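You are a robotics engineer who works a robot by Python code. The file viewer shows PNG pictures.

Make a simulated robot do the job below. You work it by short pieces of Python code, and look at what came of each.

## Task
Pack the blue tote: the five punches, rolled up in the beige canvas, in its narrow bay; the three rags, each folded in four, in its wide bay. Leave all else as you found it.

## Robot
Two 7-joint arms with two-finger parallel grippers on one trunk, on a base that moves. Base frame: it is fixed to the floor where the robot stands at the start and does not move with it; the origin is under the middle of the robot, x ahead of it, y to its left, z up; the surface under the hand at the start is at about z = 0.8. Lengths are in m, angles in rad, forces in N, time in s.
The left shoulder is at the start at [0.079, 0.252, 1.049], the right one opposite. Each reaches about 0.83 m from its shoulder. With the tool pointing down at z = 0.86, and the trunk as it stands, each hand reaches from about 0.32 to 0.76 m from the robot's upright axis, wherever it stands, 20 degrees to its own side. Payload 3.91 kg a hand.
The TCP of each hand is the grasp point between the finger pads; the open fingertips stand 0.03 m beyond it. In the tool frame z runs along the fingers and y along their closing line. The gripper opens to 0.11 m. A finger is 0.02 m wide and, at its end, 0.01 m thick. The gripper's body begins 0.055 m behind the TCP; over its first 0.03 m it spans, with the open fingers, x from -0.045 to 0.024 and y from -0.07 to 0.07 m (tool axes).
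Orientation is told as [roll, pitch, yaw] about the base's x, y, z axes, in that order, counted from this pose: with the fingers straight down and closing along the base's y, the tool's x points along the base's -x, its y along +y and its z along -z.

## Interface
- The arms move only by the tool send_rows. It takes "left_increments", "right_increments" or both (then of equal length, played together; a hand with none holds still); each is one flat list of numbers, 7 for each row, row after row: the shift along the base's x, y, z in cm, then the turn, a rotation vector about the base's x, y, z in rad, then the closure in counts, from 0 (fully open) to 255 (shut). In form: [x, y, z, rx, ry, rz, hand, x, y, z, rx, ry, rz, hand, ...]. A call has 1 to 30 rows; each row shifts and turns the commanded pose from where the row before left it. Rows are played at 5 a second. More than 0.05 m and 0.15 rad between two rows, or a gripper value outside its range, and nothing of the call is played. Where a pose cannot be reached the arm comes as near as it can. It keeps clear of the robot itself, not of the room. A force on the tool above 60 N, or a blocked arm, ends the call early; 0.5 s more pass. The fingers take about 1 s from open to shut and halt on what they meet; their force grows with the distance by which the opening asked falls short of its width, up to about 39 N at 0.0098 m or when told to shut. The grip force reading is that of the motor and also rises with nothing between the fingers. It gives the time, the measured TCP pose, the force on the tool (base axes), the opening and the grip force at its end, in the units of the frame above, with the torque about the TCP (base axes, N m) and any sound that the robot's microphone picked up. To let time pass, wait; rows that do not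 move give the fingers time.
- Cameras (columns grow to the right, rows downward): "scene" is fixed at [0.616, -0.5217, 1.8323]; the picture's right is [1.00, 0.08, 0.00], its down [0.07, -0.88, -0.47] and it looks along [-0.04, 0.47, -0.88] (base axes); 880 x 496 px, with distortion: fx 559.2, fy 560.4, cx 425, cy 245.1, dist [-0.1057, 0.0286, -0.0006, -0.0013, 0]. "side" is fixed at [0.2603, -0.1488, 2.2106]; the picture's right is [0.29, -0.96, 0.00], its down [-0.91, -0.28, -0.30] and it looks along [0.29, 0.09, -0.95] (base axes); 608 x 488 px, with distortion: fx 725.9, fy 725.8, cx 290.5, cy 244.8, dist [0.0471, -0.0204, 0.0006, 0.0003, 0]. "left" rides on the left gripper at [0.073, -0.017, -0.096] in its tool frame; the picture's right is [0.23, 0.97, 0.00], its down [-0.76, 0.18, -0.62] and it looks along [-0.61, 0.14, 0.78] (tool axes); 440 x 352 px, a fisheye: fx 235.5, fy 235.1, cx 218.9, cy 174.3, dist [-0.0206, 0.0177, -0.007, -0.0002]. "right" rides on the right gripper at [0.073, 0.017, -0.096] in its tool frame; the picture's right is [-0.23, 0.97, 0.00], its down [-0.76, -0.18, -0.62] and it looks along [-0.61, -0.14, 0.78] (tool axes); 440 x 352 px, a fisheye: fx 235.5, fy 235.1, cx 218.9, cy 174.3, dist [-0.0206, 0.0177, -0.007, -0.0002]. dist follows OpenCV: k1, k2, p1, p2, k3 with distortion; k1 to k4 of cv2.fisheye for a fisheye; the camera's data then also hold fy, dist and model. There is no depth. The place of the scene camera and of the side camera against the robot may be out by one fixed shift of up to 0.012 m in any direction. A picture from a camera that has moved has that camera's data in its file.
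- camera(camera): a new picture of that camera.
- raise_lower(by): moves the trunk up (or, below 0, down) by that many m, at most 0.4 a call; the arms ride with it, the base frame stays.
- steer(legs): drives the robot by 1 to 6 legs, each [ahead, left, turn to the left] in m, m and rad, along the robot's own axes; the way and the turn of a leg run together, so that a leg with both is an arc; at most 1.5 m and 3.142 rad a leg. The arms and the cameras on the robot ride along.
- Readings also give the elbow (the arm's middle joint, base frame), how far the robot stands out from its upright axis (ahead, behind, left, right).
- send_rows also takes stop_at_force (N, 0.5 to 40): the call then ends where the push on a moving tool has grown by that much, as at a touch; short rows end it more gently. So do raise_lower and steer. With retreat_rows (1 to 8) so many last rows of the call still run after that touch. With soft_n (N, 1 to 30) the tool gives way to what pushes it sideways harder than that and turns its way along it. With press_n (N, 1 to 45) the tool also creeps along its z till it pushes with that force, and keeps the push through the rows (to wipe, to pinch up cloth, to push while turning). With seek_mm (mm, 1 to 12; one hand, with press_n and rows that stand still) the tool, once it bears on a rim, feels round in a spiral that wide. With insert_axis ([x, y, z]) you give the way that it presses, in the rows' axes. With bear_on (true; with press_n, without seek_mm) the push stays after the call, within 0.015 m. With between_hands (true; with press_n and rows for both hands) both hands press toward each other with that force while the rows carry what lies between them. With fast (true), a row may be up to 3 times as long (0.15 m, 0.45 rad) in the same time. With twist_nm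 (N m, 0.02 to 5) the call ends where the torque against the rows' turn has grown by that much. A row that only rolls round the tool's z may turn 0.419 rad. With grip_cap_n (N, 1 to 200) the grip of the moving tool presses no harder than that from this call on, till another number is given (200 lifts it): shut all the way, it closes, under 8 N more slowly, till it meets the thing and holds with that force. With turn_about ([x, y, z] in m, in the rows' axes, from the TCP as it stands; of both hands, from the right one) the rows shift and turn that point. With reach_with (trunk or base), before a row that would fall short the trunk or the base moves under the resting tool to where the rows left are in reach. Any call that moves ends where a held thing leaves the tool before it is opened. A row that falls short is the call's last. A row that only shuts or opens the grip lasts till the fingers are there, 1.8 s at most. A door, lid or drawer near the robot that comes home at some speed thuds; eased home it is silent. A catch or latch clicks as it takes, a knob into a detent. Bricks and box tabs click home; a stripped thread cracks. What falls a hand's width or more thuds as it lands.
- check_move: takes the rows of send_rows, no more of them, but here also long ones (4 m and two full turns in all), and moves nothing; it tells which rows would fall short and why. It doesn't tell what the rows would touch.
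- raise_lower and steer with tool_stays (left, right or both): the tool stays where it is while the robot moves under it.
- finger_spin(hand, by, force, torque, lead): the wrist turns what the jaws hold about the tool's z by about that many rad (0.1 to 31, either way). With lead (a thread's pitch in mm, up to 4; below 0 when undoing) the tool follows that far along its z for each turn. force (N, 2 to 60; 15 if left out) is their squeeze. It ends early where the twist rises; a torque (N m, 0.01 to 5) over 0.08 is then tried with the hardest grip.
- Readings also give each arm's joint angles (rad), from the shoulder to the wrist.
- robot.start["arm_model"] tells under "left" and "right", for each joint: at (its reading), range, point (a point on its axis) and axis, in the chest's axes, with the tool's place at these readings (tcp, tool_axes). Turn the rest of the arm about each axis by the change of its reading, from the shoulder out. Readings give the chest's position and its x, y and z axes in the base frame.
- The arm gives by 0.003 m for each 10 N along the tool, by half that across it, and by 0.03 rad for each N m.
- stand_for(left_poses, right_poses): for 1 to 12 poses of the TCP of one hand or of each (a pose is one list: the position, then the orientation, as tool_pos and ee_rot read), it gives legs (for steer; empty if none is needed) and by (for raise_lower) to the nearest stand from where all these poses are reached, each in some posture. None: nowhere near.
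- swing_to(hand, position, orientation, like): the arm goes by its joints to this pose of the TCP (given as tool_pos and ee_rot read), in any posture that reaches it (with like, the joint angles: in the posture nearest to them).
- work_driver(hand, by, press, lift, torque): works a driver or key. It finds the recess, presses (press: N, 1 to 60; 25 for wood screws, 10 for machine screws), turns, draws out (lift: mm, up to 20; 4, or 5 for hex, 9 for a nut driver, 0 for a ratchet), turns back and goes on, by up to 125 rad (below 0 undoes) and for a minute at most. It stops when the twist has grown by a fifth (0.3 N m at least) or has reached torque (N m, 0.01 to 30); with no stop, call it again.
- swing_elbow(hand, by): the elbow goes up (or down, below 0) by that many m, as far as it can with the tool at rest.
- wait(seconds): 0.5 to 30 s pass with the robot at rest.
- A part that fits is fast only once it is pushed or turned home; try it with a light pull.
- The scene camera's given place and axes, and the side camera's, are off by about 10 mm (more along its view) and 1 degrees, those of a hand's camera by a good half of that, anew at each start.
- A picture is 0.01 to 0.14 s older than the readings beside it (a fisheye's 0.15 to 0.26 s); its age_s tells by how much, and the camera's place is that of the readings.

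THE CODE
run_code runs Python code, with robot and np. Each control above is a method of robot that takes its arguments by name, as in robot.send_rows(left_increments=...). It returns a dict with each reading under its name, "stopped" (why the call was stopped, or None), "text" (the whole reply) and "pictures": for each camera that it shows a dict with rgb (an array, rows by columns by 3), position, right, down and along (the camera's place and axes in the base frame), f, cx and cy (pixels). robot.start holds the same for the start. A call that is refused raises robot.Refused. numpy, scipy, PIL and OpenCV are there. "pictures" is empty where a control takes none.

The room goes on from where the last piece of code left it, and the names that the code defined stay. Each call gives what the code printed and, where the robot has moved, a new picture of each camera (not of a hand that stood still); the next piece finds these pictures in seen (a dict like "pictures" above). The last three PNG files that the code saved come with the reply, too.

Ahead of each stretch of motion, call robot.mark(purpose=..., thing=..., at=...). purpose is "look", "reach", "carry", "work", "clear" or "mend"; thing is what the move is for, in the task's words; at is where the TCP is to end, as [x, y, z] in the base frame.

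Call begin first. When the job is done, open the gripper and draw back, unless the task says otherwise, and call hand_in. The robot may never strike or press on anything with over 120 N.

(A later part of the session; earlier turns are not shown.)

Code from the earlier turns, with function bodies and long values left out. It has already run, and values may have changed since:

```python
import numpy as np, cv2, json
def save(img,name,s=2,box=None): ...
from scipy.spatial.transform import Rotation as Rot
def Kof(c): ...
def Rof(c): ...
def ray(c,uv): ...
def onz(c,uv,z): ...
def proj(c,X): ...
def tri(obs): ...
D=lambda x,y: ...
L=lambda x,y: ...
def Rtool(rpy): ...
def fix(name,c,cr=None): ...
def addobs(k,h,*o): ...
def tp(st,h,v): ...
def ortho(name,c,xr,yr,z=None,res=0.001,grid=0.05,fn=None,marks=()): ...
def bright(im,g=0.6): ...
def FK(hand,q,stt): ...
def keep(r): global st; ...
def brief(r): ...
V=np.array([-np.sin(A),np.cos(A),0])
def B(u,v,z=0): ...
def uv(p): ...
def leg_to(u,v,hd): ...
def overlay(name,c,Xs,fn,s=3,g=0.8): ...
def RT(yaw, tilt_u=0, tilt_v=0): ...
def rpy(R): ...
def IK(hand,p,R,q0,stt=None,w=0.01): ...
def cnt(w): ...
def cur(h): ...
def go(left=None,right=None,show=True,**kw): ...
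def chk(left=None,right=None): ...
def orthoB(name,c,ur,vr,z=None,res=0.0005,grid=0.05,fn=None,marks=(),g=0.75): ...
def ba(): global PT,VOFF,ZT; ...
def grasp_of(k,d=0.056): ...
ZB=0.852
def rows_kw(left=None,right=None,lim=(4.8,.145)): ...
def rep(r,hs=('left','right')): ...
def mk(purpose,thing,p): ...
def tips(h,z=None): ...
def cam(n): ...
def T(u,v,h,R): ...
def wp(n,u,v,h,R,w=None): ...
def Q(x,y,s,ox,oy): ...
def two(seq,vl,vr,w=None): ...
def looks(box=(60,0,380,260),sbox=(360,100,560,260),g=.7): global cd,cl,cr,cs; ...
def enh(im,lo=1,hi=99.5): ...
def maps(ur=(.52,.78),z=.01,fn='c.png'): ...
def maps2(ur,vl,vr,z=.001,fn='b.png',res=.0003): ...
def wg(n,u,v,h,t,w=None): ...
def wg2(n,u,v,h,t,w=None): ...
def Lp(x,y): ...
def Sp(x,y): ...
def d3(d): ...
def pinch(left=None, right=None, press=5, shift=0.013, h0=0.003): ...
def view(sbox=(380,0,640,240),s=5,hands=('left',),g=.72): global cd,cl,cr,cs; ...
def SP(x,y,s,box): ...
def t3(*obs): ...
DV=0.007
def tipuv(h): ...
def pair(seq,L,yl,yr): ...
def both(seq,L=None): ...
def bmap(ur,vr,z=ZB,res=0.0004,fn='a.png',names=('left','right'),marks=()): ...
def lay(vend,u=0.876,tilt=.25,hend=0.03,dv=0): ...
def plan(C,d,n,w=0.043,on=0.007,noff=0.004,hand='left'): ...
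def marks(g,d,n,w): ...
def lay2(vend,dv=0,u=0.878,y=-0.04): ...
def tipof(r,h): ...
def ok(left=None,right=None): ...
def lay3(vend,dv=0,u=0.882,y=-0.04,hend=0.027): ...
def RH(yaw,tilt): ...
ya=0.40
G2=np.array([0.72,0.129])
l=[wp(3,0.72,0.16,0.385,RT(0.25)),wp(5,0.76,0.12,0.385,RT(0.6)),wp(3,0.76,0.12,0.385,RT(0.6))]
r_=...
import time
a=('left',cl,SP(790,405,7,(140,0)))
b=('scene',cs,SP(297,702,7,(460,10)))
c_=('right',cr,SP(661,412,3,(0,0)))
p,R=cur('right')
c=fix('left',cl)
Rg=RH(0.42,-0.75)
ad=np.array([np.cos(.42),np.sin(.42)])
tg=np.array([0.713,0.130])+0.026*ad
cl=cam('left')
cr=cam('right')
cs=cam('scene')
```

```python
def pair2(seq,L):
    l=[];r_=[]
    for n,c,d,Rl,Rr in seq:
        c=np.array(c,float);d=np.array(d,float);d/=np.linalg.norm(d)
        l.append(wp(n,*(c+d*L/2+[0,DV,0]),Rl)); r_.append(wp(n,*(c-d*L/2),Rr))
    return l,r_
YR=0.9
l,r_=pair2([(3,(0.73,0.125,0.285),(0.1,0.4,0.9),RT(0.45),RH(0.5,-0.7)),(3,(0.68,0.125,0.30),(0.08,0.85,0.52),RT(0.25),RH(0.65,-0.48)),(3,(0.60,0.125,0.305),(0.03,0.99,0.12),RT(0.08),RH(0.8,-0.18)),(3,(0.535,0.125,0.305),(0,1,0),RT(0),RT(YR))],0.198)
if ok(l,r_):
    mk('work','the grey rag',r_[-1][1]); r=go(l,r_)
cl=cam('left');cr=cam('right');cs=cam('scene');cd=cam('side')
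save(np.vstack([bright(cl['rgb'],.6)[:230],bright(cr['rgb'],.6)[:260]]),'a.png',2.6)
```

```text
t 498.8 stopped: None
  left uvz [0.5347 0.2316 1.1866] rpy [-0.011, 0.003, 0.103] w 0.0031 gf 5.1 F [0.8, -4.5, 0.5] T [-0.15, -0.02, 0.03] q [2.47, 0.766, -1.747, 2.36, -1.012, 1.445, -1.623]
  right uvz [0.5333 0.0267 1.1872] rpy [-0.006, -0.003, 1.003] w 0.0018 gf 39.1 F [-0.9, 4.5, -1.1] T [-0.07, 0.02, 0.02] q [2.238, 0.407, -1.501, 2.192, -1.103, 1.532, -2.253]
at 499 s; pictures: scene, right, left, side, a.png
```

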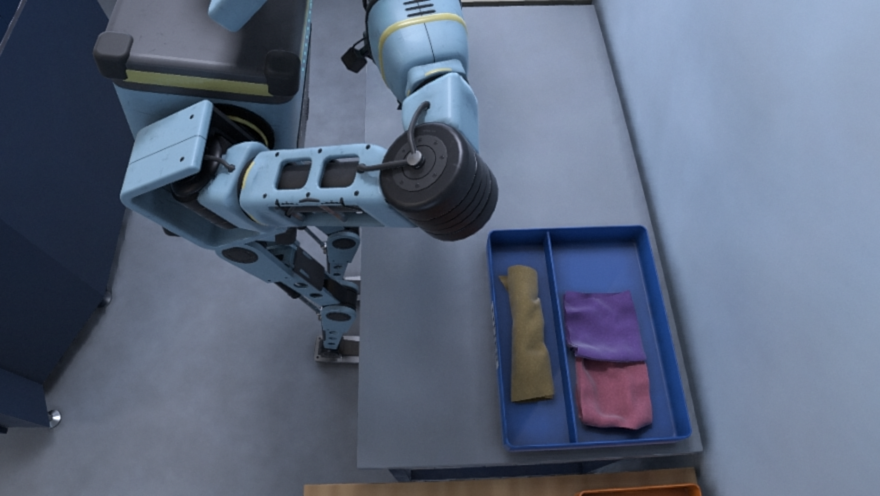

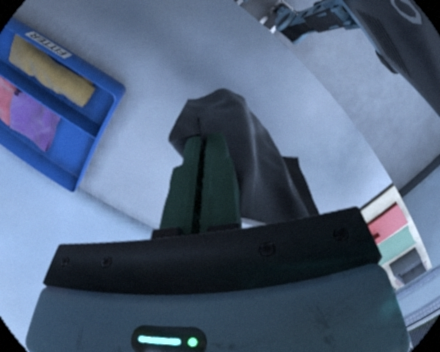

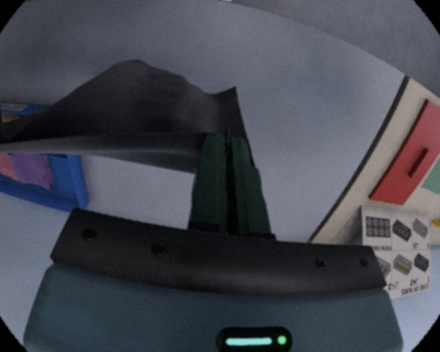

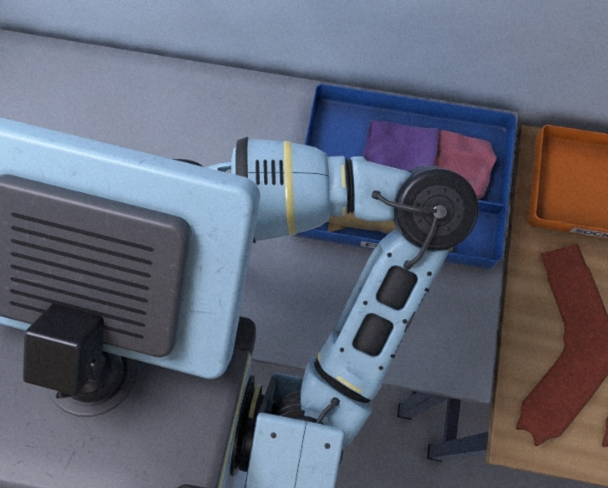

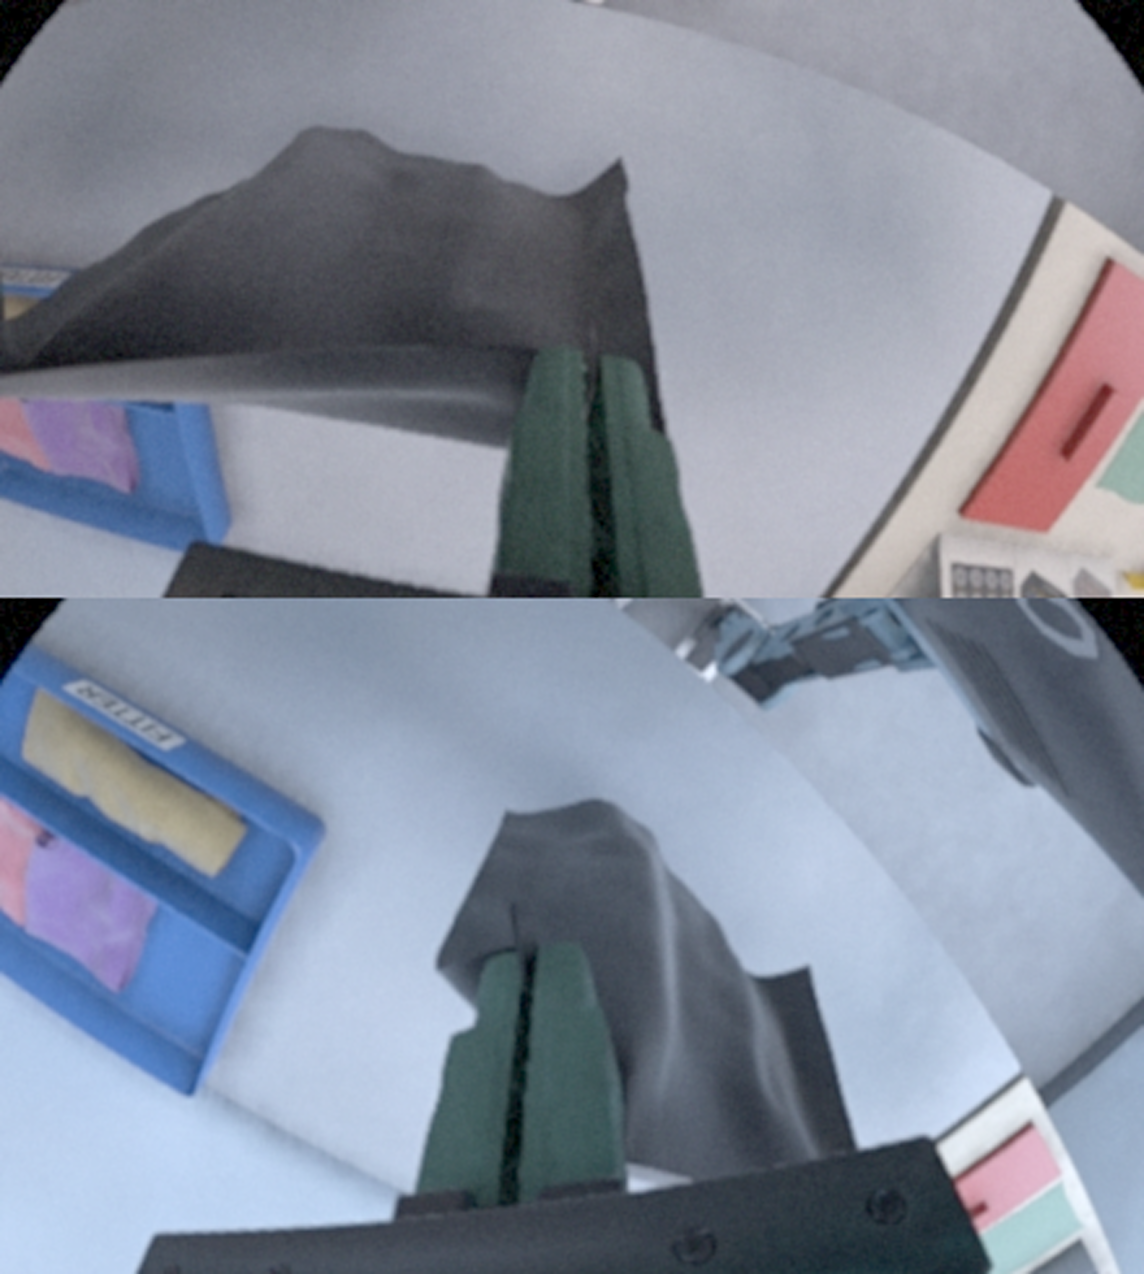

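```python
S=[(3,(0.535,0.125,0.272)),(2,(0.57,0.125,0.232)),(3,(0.645,0.125,0.165)),(5,(0.745,0.125,0.092)),(3,(0.70,0.125,0.098)),(2,(0.665,0.125,0.085))]
l,r_=pair2([(n,c,(0,1,0),RT(0),RT(YR)) for n,c in S],0.188)
if ok(l,r_):
    mk('work','the grey rag',r_[-1][1]); r=go(l,r_)
cl=cam('left');cr=cam('right');cs=cam('scene');cd=cam('side')
save(np.vstack([bright(cl['rgb'],.6)[:230],bright(cr['rgb'],.6)[:230]]),'a.png',2.6)
bmap((0.55,0.77),(-0.06,0.32),res=0.00035,fn='b.png')
```

```text
t 507.5 stopped: None
  left uvz [0.6654 0.2258 0.9674] rpy [0.01, 0.0, 0.096] w 0.0029 gf 4.5 F [-0.1, 0.2, -0.1] T [-0.04, 0.01, 0.0] q [2.0, 0.585, -2.077, 1.984, -1.567, 1.155, -1.792]
  right uvz [0.667  0.03   0.9665] rpy [0.006, 0.004, 1.0] w 0.0018 gf 38.9 F [0.0, 0.0, 0.0] T [0.0, 0.0, -0.03] q [1.833, 0.347, -1.862, 1.822, -1.597, 1.292, -2.567]
at 508 s; pictures: scene, right, left, side, a.png, b.png
```

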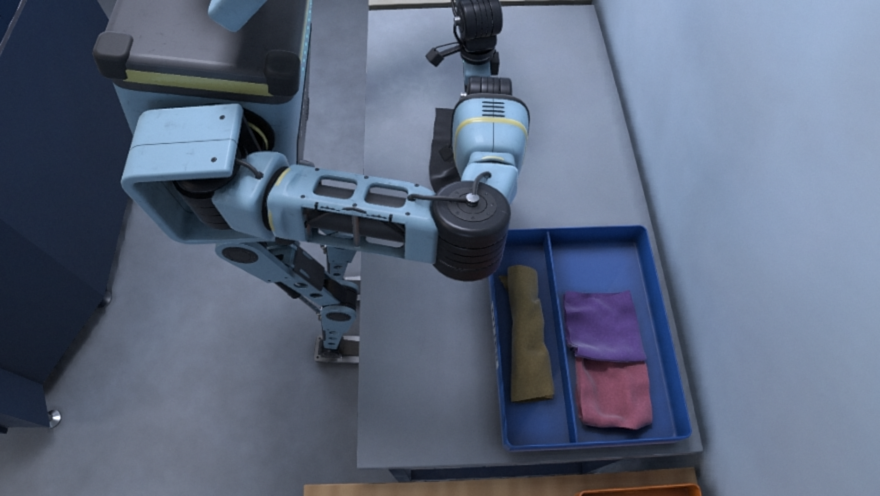

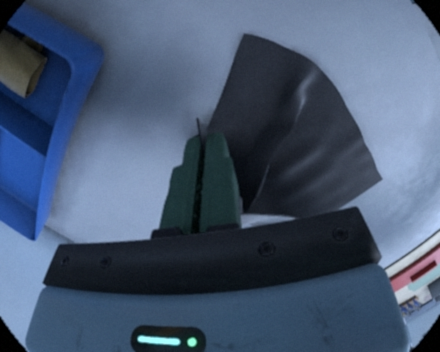

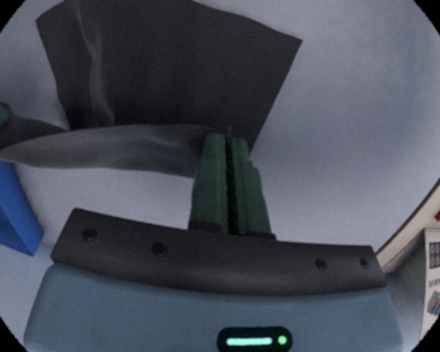

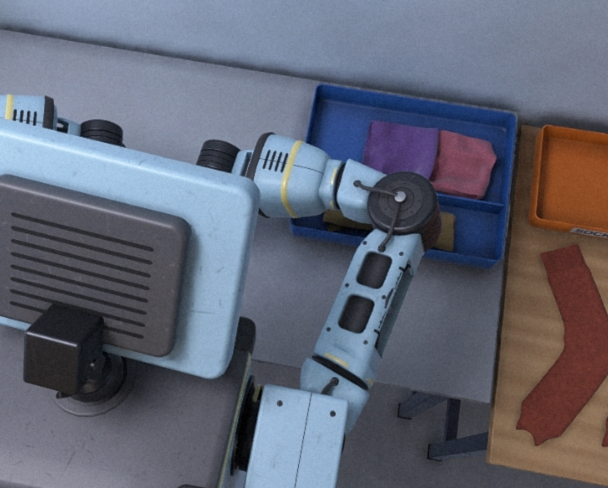

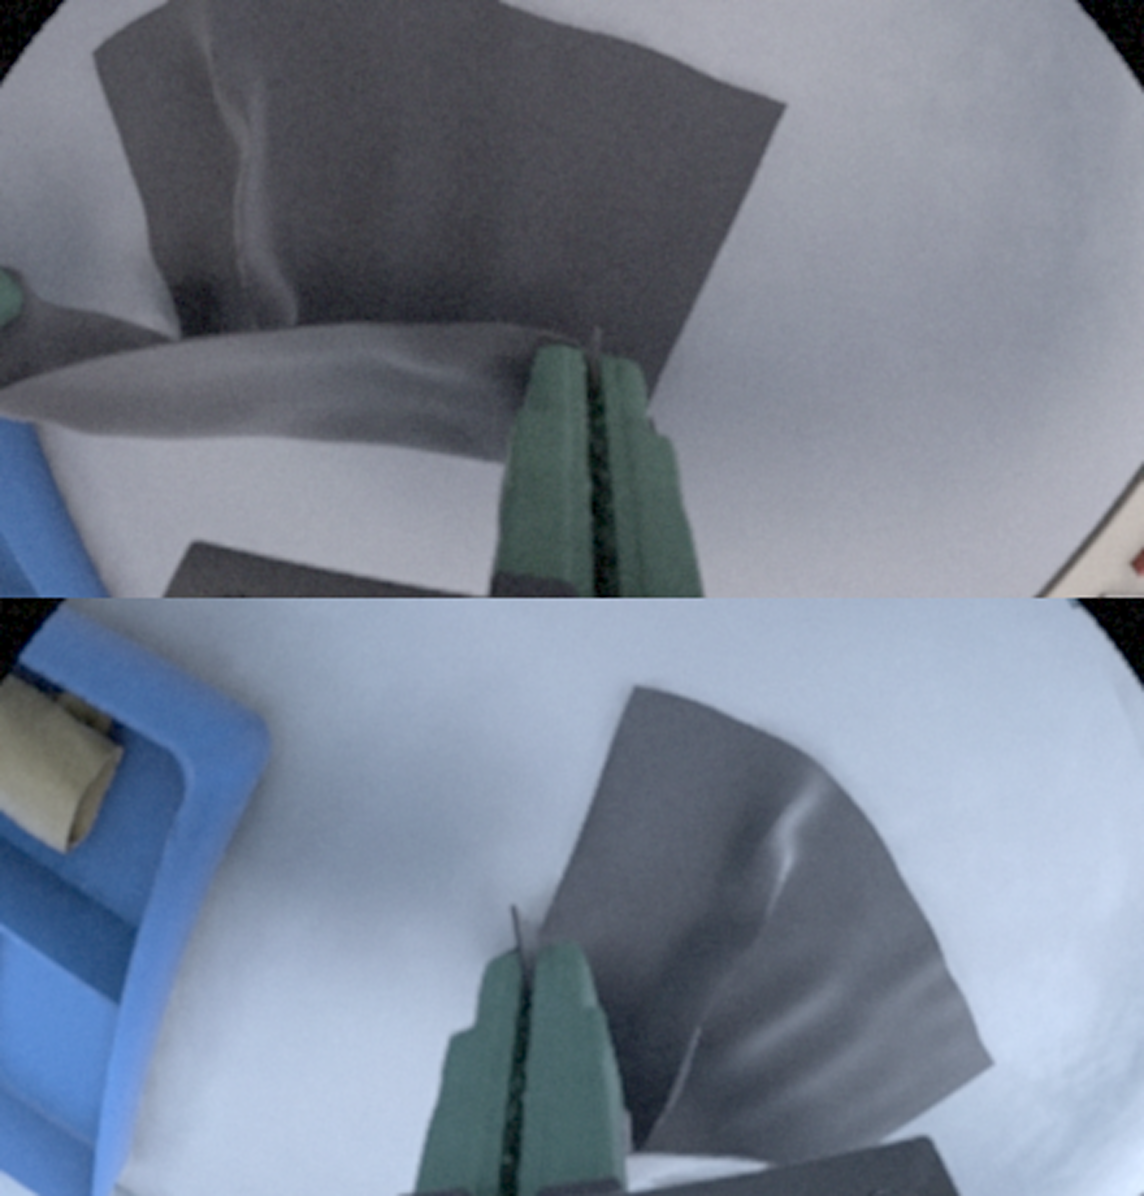

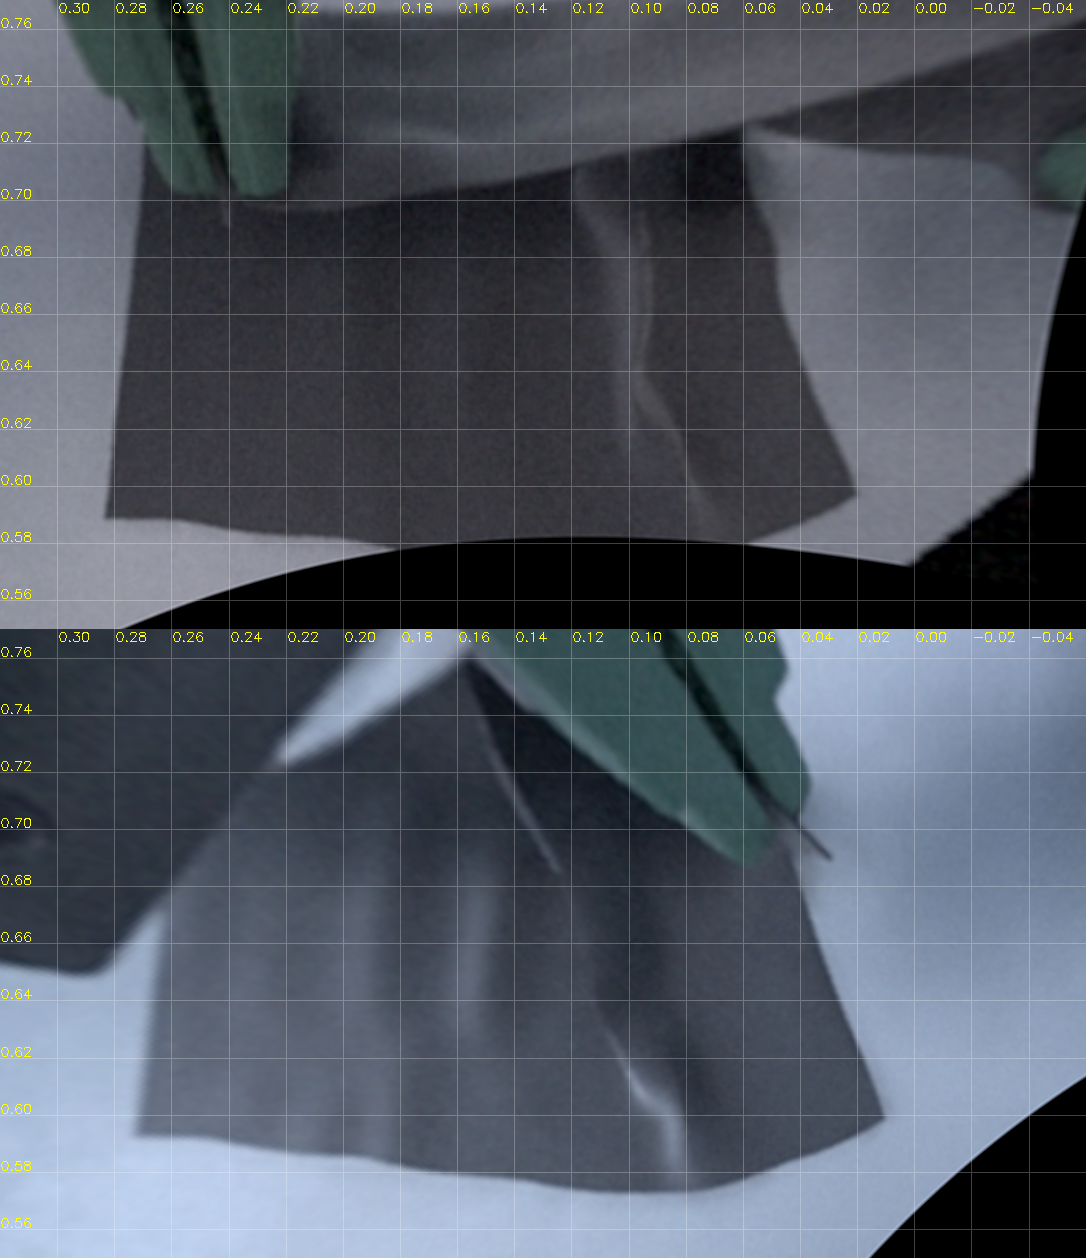

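```python
RRd=RH(1.0,0.42); RLd=RT(0,-0.12)
l,r_=pair2([(4,(0.63,0.125,0.20),(0,1,0),RT(0,-0.06),RH(0.95,0.22)),(4,(0.545,0.125,0.305),(0,1,0.0),RLd,RRd)],0.19)
l2,r2=pair2([(n,c,(0,1,0),RLd,RRd) for n,c in S+[(4,(0.61,0.125,0.006))]],0.19)
if ok(l+l2,r_+r2):
    mk('mend','the grey rag',r_[-1][1]); r=go(l,r_)
cl=cam('left');cr=cam('right');cs=cam('scene');cd=cam('side')
save(np.vstack([bright(cl['rgb'],.6)[:230],bright(cr['rgb'],.6)[:260]]),'a.png',2.6)
```

```text
right hand would fall short: row 20, 21 (row 20: joint 7 at its end (1 is at the shoulder); short by 0.009 m and 0.0 rad; another posture of the arm reaches the last pose; with reach_with the robot looks for a place from which the rows are in reach)
at 508 s; pictures: scene, side, a.png
```

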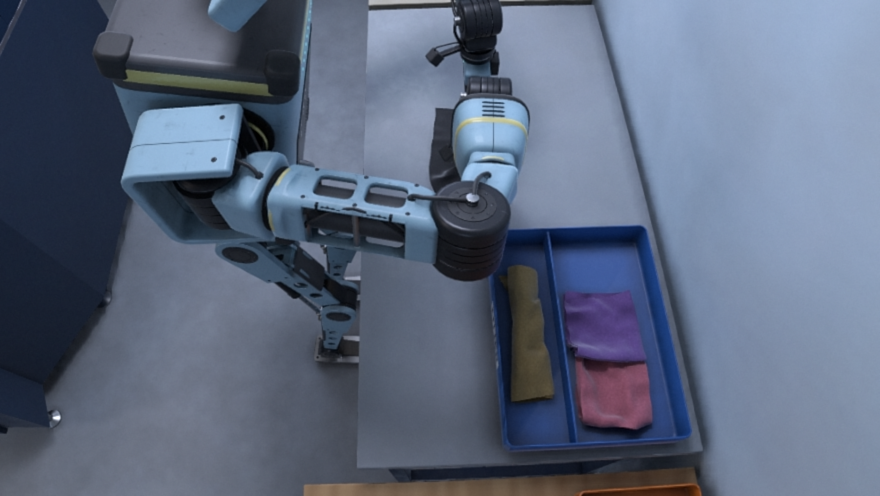

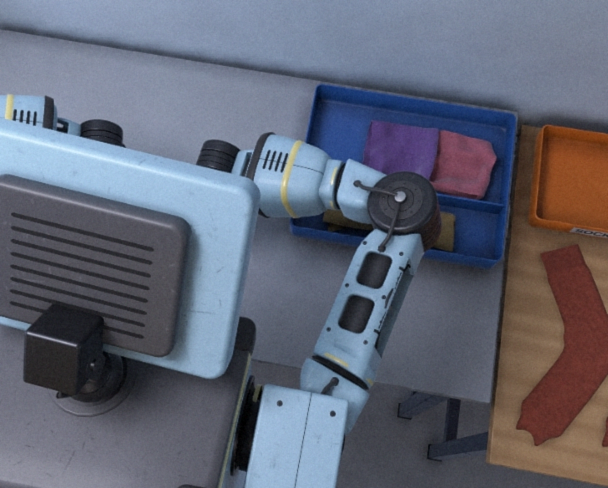

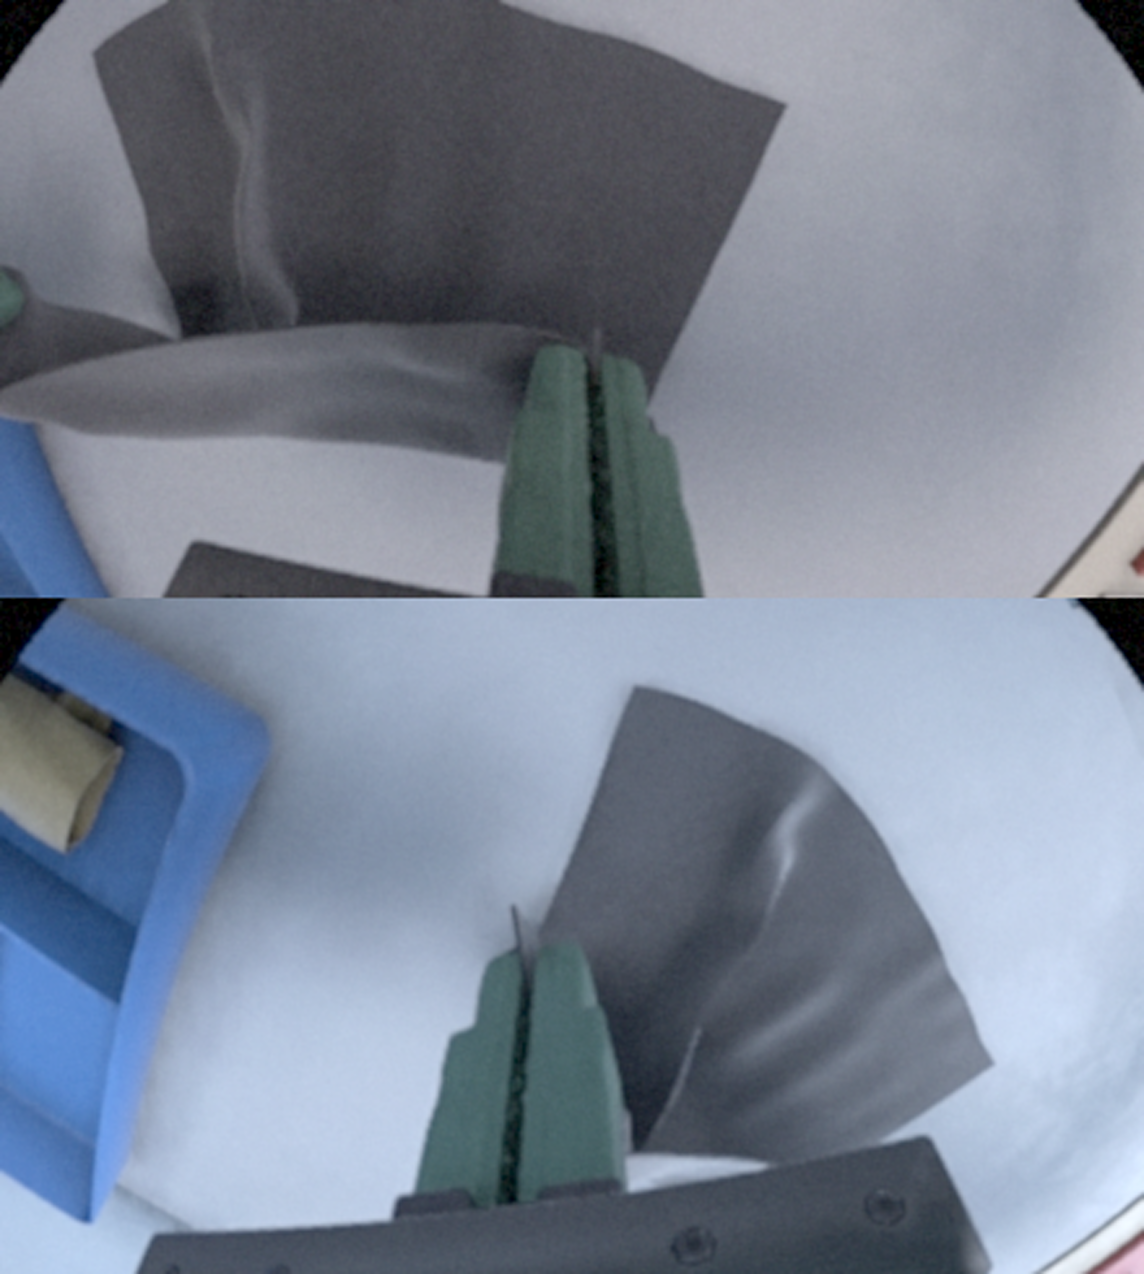

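```python
RRd=RH(0.86,0.42); RLd=RT(0,-0.12)
S=[(3,(0.535,0.125,0.275)),(2,(0.565,0.125,0.235)),(3,(0.64,0.125,0.168)),(5,(0.738,0.125,0.092)),(3,(0.695,0.125,0.098)),(2,(0.66,0.125,0.085))]
l,r_=pair2([(4,(0.63,0.125,0.20),(0,1,0),RT(0,-0.06),RH(0.88,0.22)),(4,(0.54,0.125,0.305),(0,1,0.0),RLd,RRd)],0.19)
l2,r2=pair2([(n,c,(0,1,0),RLd,RRd) for n,c in S+[(4,(0.60,0.125,0.006))]],0.19)
if ok(l+l2,r_+r2):
    mk('mend','the grey rag',r_[-1][1]); r=go(l,r_)
cl=cam('left');cr=cam('right');cs=cam('scene');cd=cam('side')
save(np.vstack([bright(cl['rgb'],.6)[:230],bright(cr['rgb'],.6)[:260]]),'a.png',2.6)
```

```text
t 510.4 stopped: None
  left uvz [0.5406 0.231  1.1865] rpy [-0.12, 0.004, 0.098] w 0.0029 gf 4.5 F [0.2, 0.4, -0.3] T [-0.05, 0.05, 0.01] q [2.449, 0.84, -1.745, 2.365, -1.025, 1.377, -1.679]
  right uvz [0.548  0.0405 1.1839] rpy [0.0, 0.417, 0.96] w 0.0018 gf 38.9 F [-0.3, -0.3, -0.2] T [0.03, -0.01, -0.02] q [2.201, 0.194, -1.613, 1.859, -0.878, 1.791, -2.335]
at 511 s; pictures: scene, right, left, side, a.png
```

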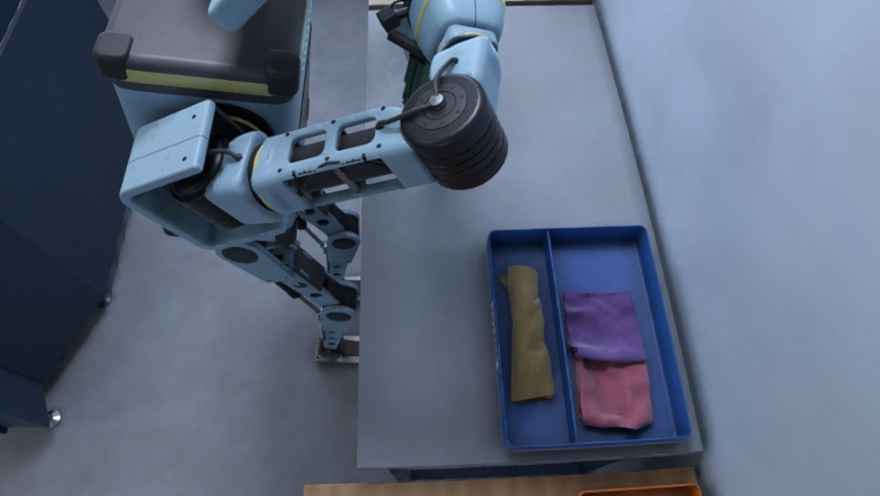

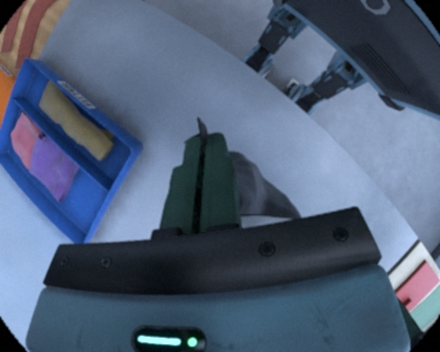

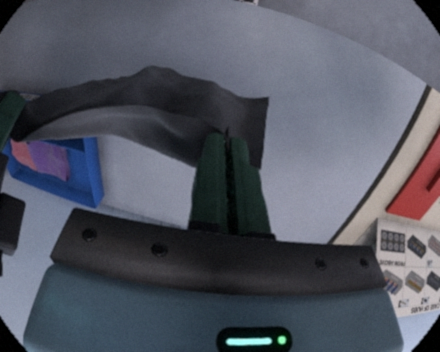

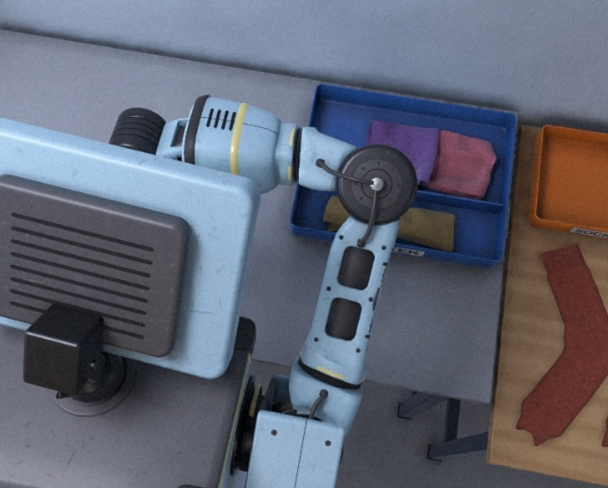

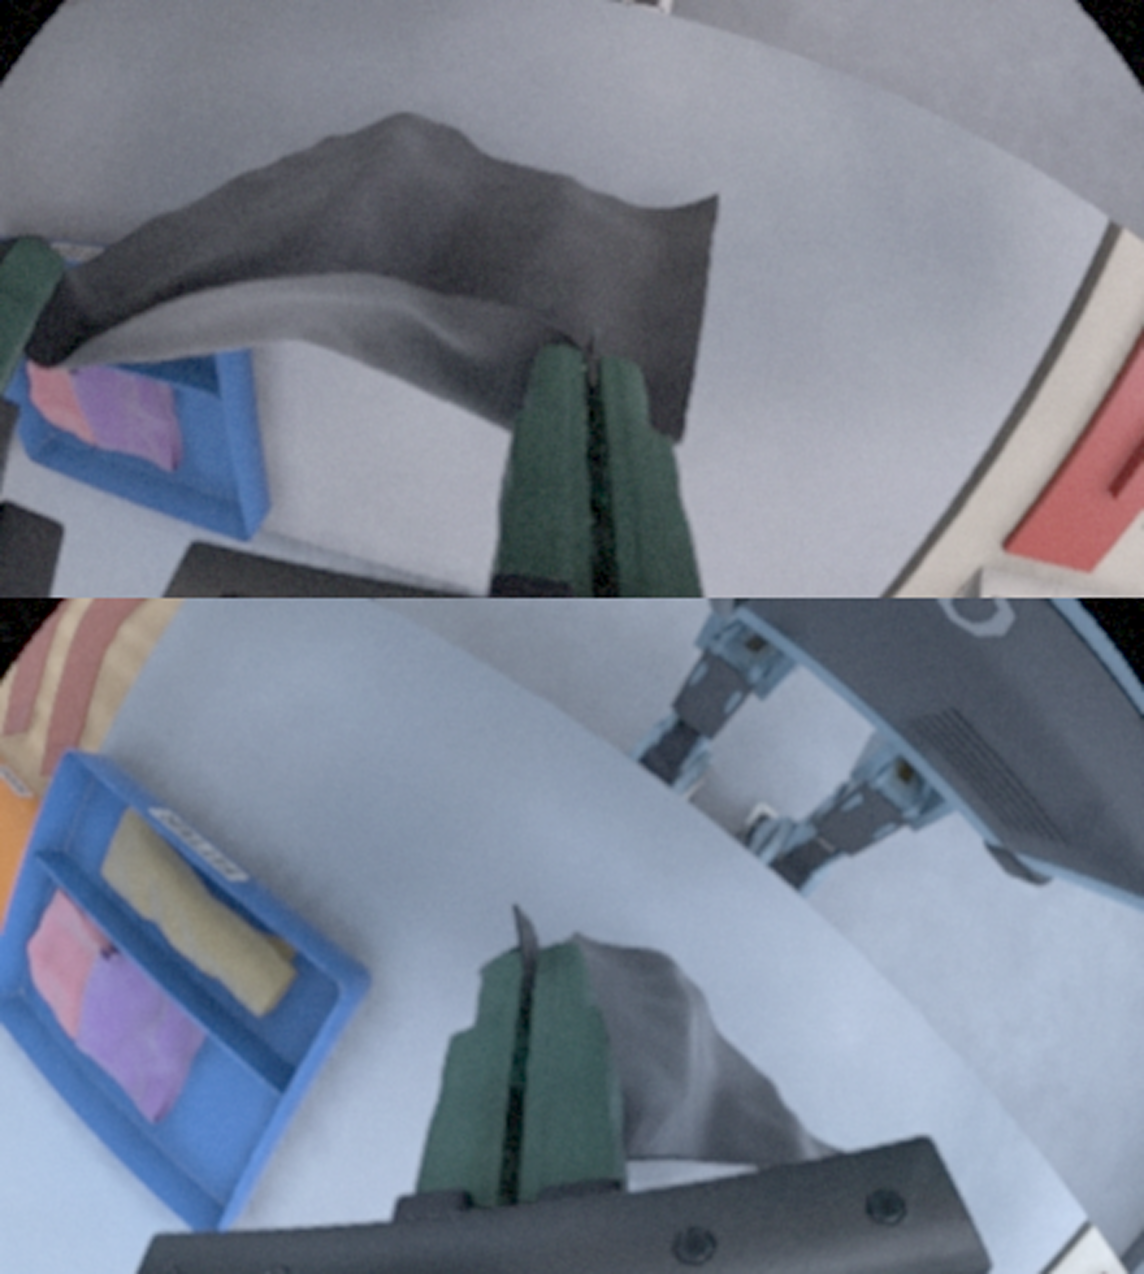

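```python
l,r_=pair2([(n,c,(0,1,0),RLd,RRd) for n,c in S],0.199)
if ok(l,r_):
    mk('work','the grey rag',r_[-1][1]); r=go(l,r_)
cl=cam('left');cr=cam('right');cs=cam('scene');cd=cam('side')
save(np.vstack([bright(cl['rgb'],.6)[:230],bright(cr['rgb'],.6)[:230]]),'a.png',2.6)
bmap((0.55,0.77),(-0.06,0.32),res=0.00035,fn='b.png')
```

```text
t 518.3 stopped: None
  left uvz [0.6589 0.2346 0.9673] rpy [-0.117, -0.005, 0.1] w 0.0029 gf 4.5 F [0.1, 0.3, 0.1] T [-0.02, 0.02, 0.0] q [1.99, 0.695, -2.073, 2.039, -1.574, 1.054, -1.845]
  right uvz [0.6676 0.0341 0.9644] rpy [-0.002, 0.417, 0.956] w 0.0018 gf 38.7 F [-0.4, 0.2, 0.3] T [-0.01, -0.05, 0.0] q [1.826, 0.11, -1.92, 1.463, -1.314, 1.606, -2.691]
at 518 s; pictures: scene, right, left, side, a.png, b.png
```

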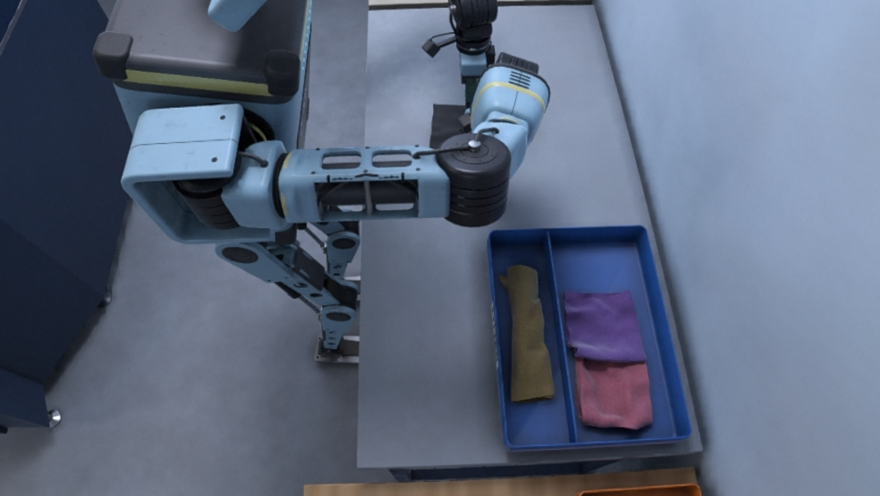

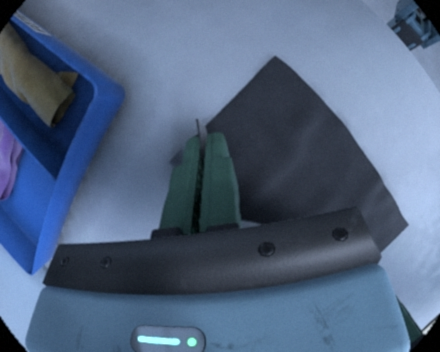

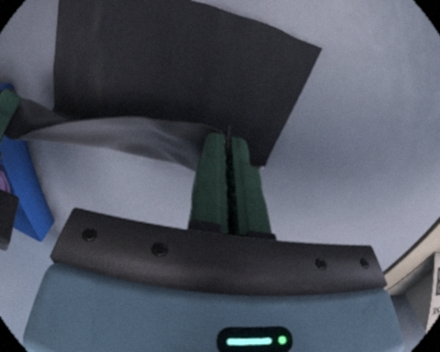

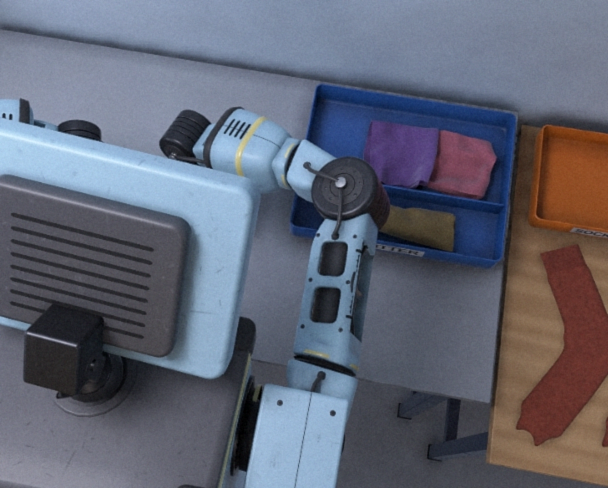

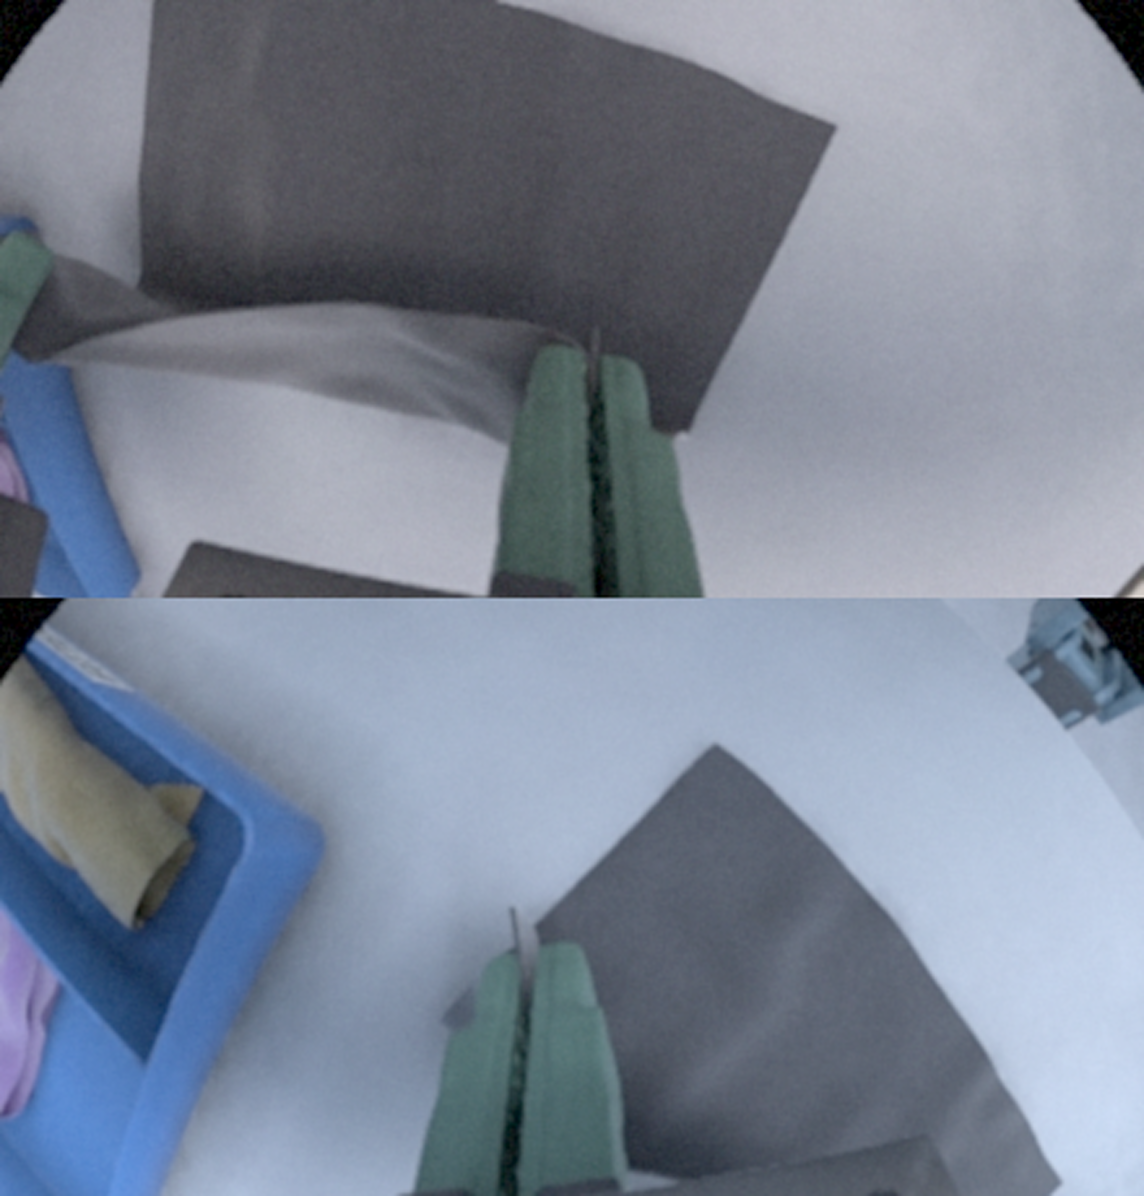

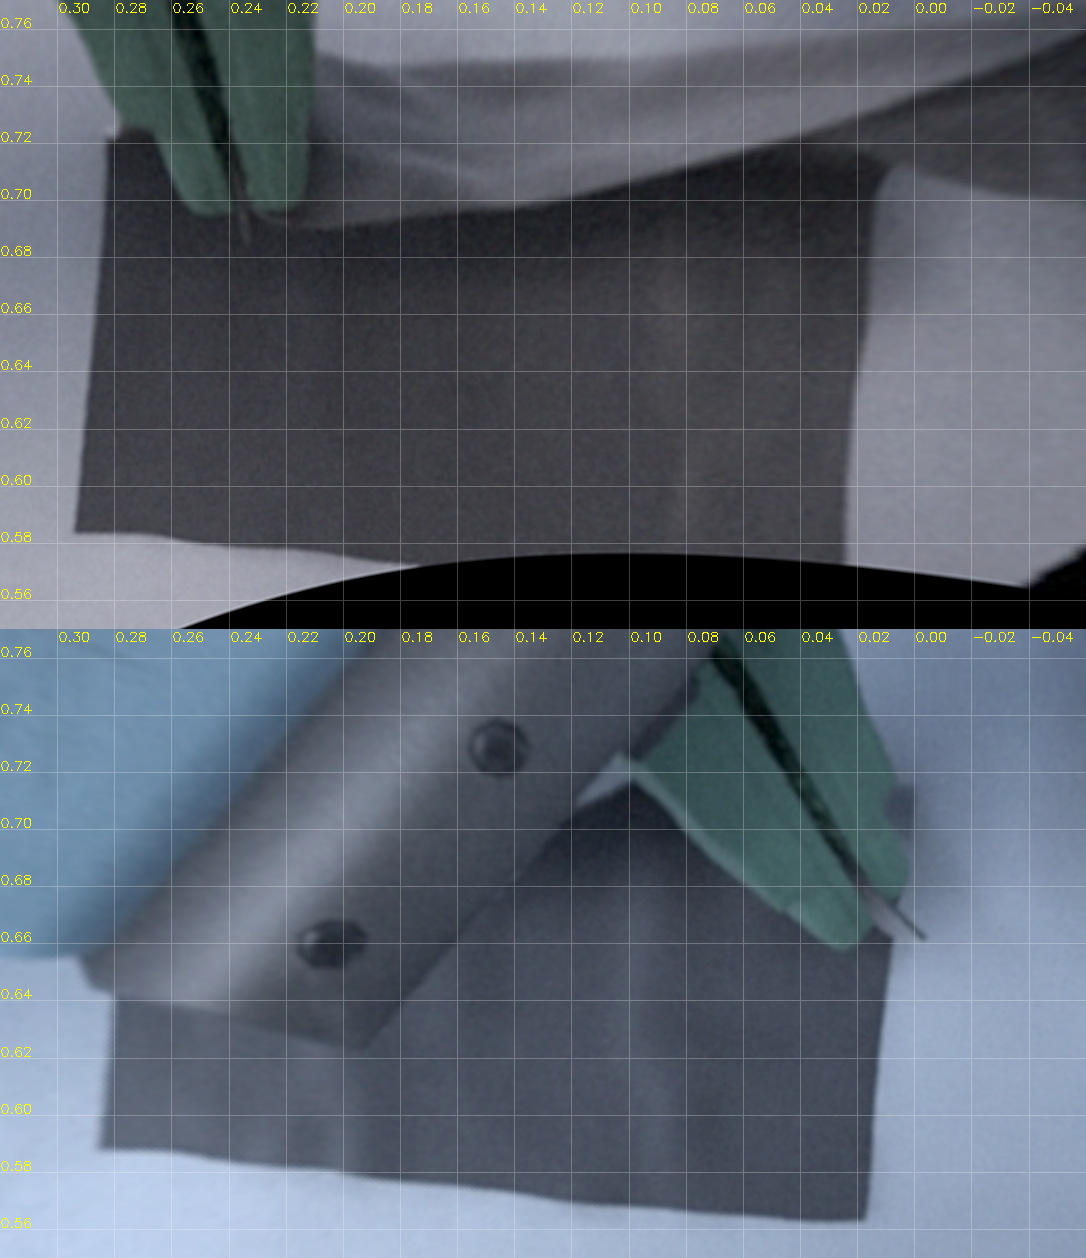

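```python
yb=-0.085; Rb=RT(yb); eb=np.array([-np.sin(yb),np.cos(yb)])
Rr2=Rot.from_rotvec(V*-0.42).as_matrix()@RH(0.86,0.36)
Rr1=Rot.from_rotvec(V*-0.2).as_matrix()@RH(0.86,0.40)
pl=np.array([0.585,0.2475]);pr=np.array([0.582,0.039])
l=[wp(4,0.602,0.245,0.048,RT(yb,-0.06)),wp(4,*pl,0.004,Rb)]; r_=[wp(4,0.60,0.037,0.052,Rr1),wp(4,*pr,0.012,Rr2)]
l2=[wp(4,*(pl+eb*.018),0.003,Rb,0.04),wp(1,*(pl+eb*.019),0.006,Rb,0.042),wp(4,*(pl+eb*.02),0.085,Rb,0.05)]
r2=[wp(4,*(pr+[-0.008,0.002]),0.013,Rr2,0.022),wp(1,*(pr+[-0.014,0.0]),0.019,Rr2,0.024),wp(4,0.555,0.02,0.085,RH(0.55,0.12),0.035)]
if ok(l+l2,r_+r2):
    mk('work','the grey rag',r_[-1][1]); r=go(l,r_)
    c0=cam('left')
    mk('clear','the grey rag',r2[-1][1]); r=go(l2,r2)
    save(bright(c0['rgb'],.6),'c.png',3,box=(0,0,440,270))
cl=cam('left');cr=cam('right');cs=cam('scene');cd=cam('side')
save(np.vstack([bright(cl['rgb'],.6)[:230],bright(cr['rgb'],.6)[:230]]),'a.png',2.6)
bmap((0.53,0.75),(-0.04,0.34),res=0.00035,fn='b.png')
```

```text
t 520.3 stopped: None
  left uvz [0.5859 0.2474 0.8857] rpy [-0.005, 0.004, 0.019] w 0.0029 gf 4.5 F [0.1, -0.1, 0.2] T [-0.08, 0.01, 0.01] q [1.85, 0.648, -2.215, 2.176, -1.904, 1.047, -1.621]
  right uvz [0.5772 0.0477 0.893 ] rpy [-0.312, 0.078, 0.89] w 0.0018 gf 38.6 F [-0.2, 0.7, 0.1] T [0.01, 0.06, 0.02] q [1.81, 0.023, -2.117, 1.941, -1.82, 1.377, -1.958]
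t 523.0 stopped: None
  left uvz [0.5865 0.2679 0.9672] rpy [0.0, -0.005, 0.01] w 0.0512 gf 0.0 F [0.4, 0.4, -0.3] T [-0.05, 0.06, -0.01] q [2.032, 0.782, -2.136, 2.306, -1.719, 1.164, -1.726]
  right uvz [0.5584 0.0226 0.9663] rpy [-0.004, 0.119, 0.649] w 0.0351 gf 0.1 F [-0.1, 0.2, 0.1] T [-0.02, 0.01, 0.02] q [1.869, 0.332, -1.918, 2.115, -1.564, 1.302, -1.934]
at 523 s; pictures: scene, right, left, side, c.png, a.png, b.png
```

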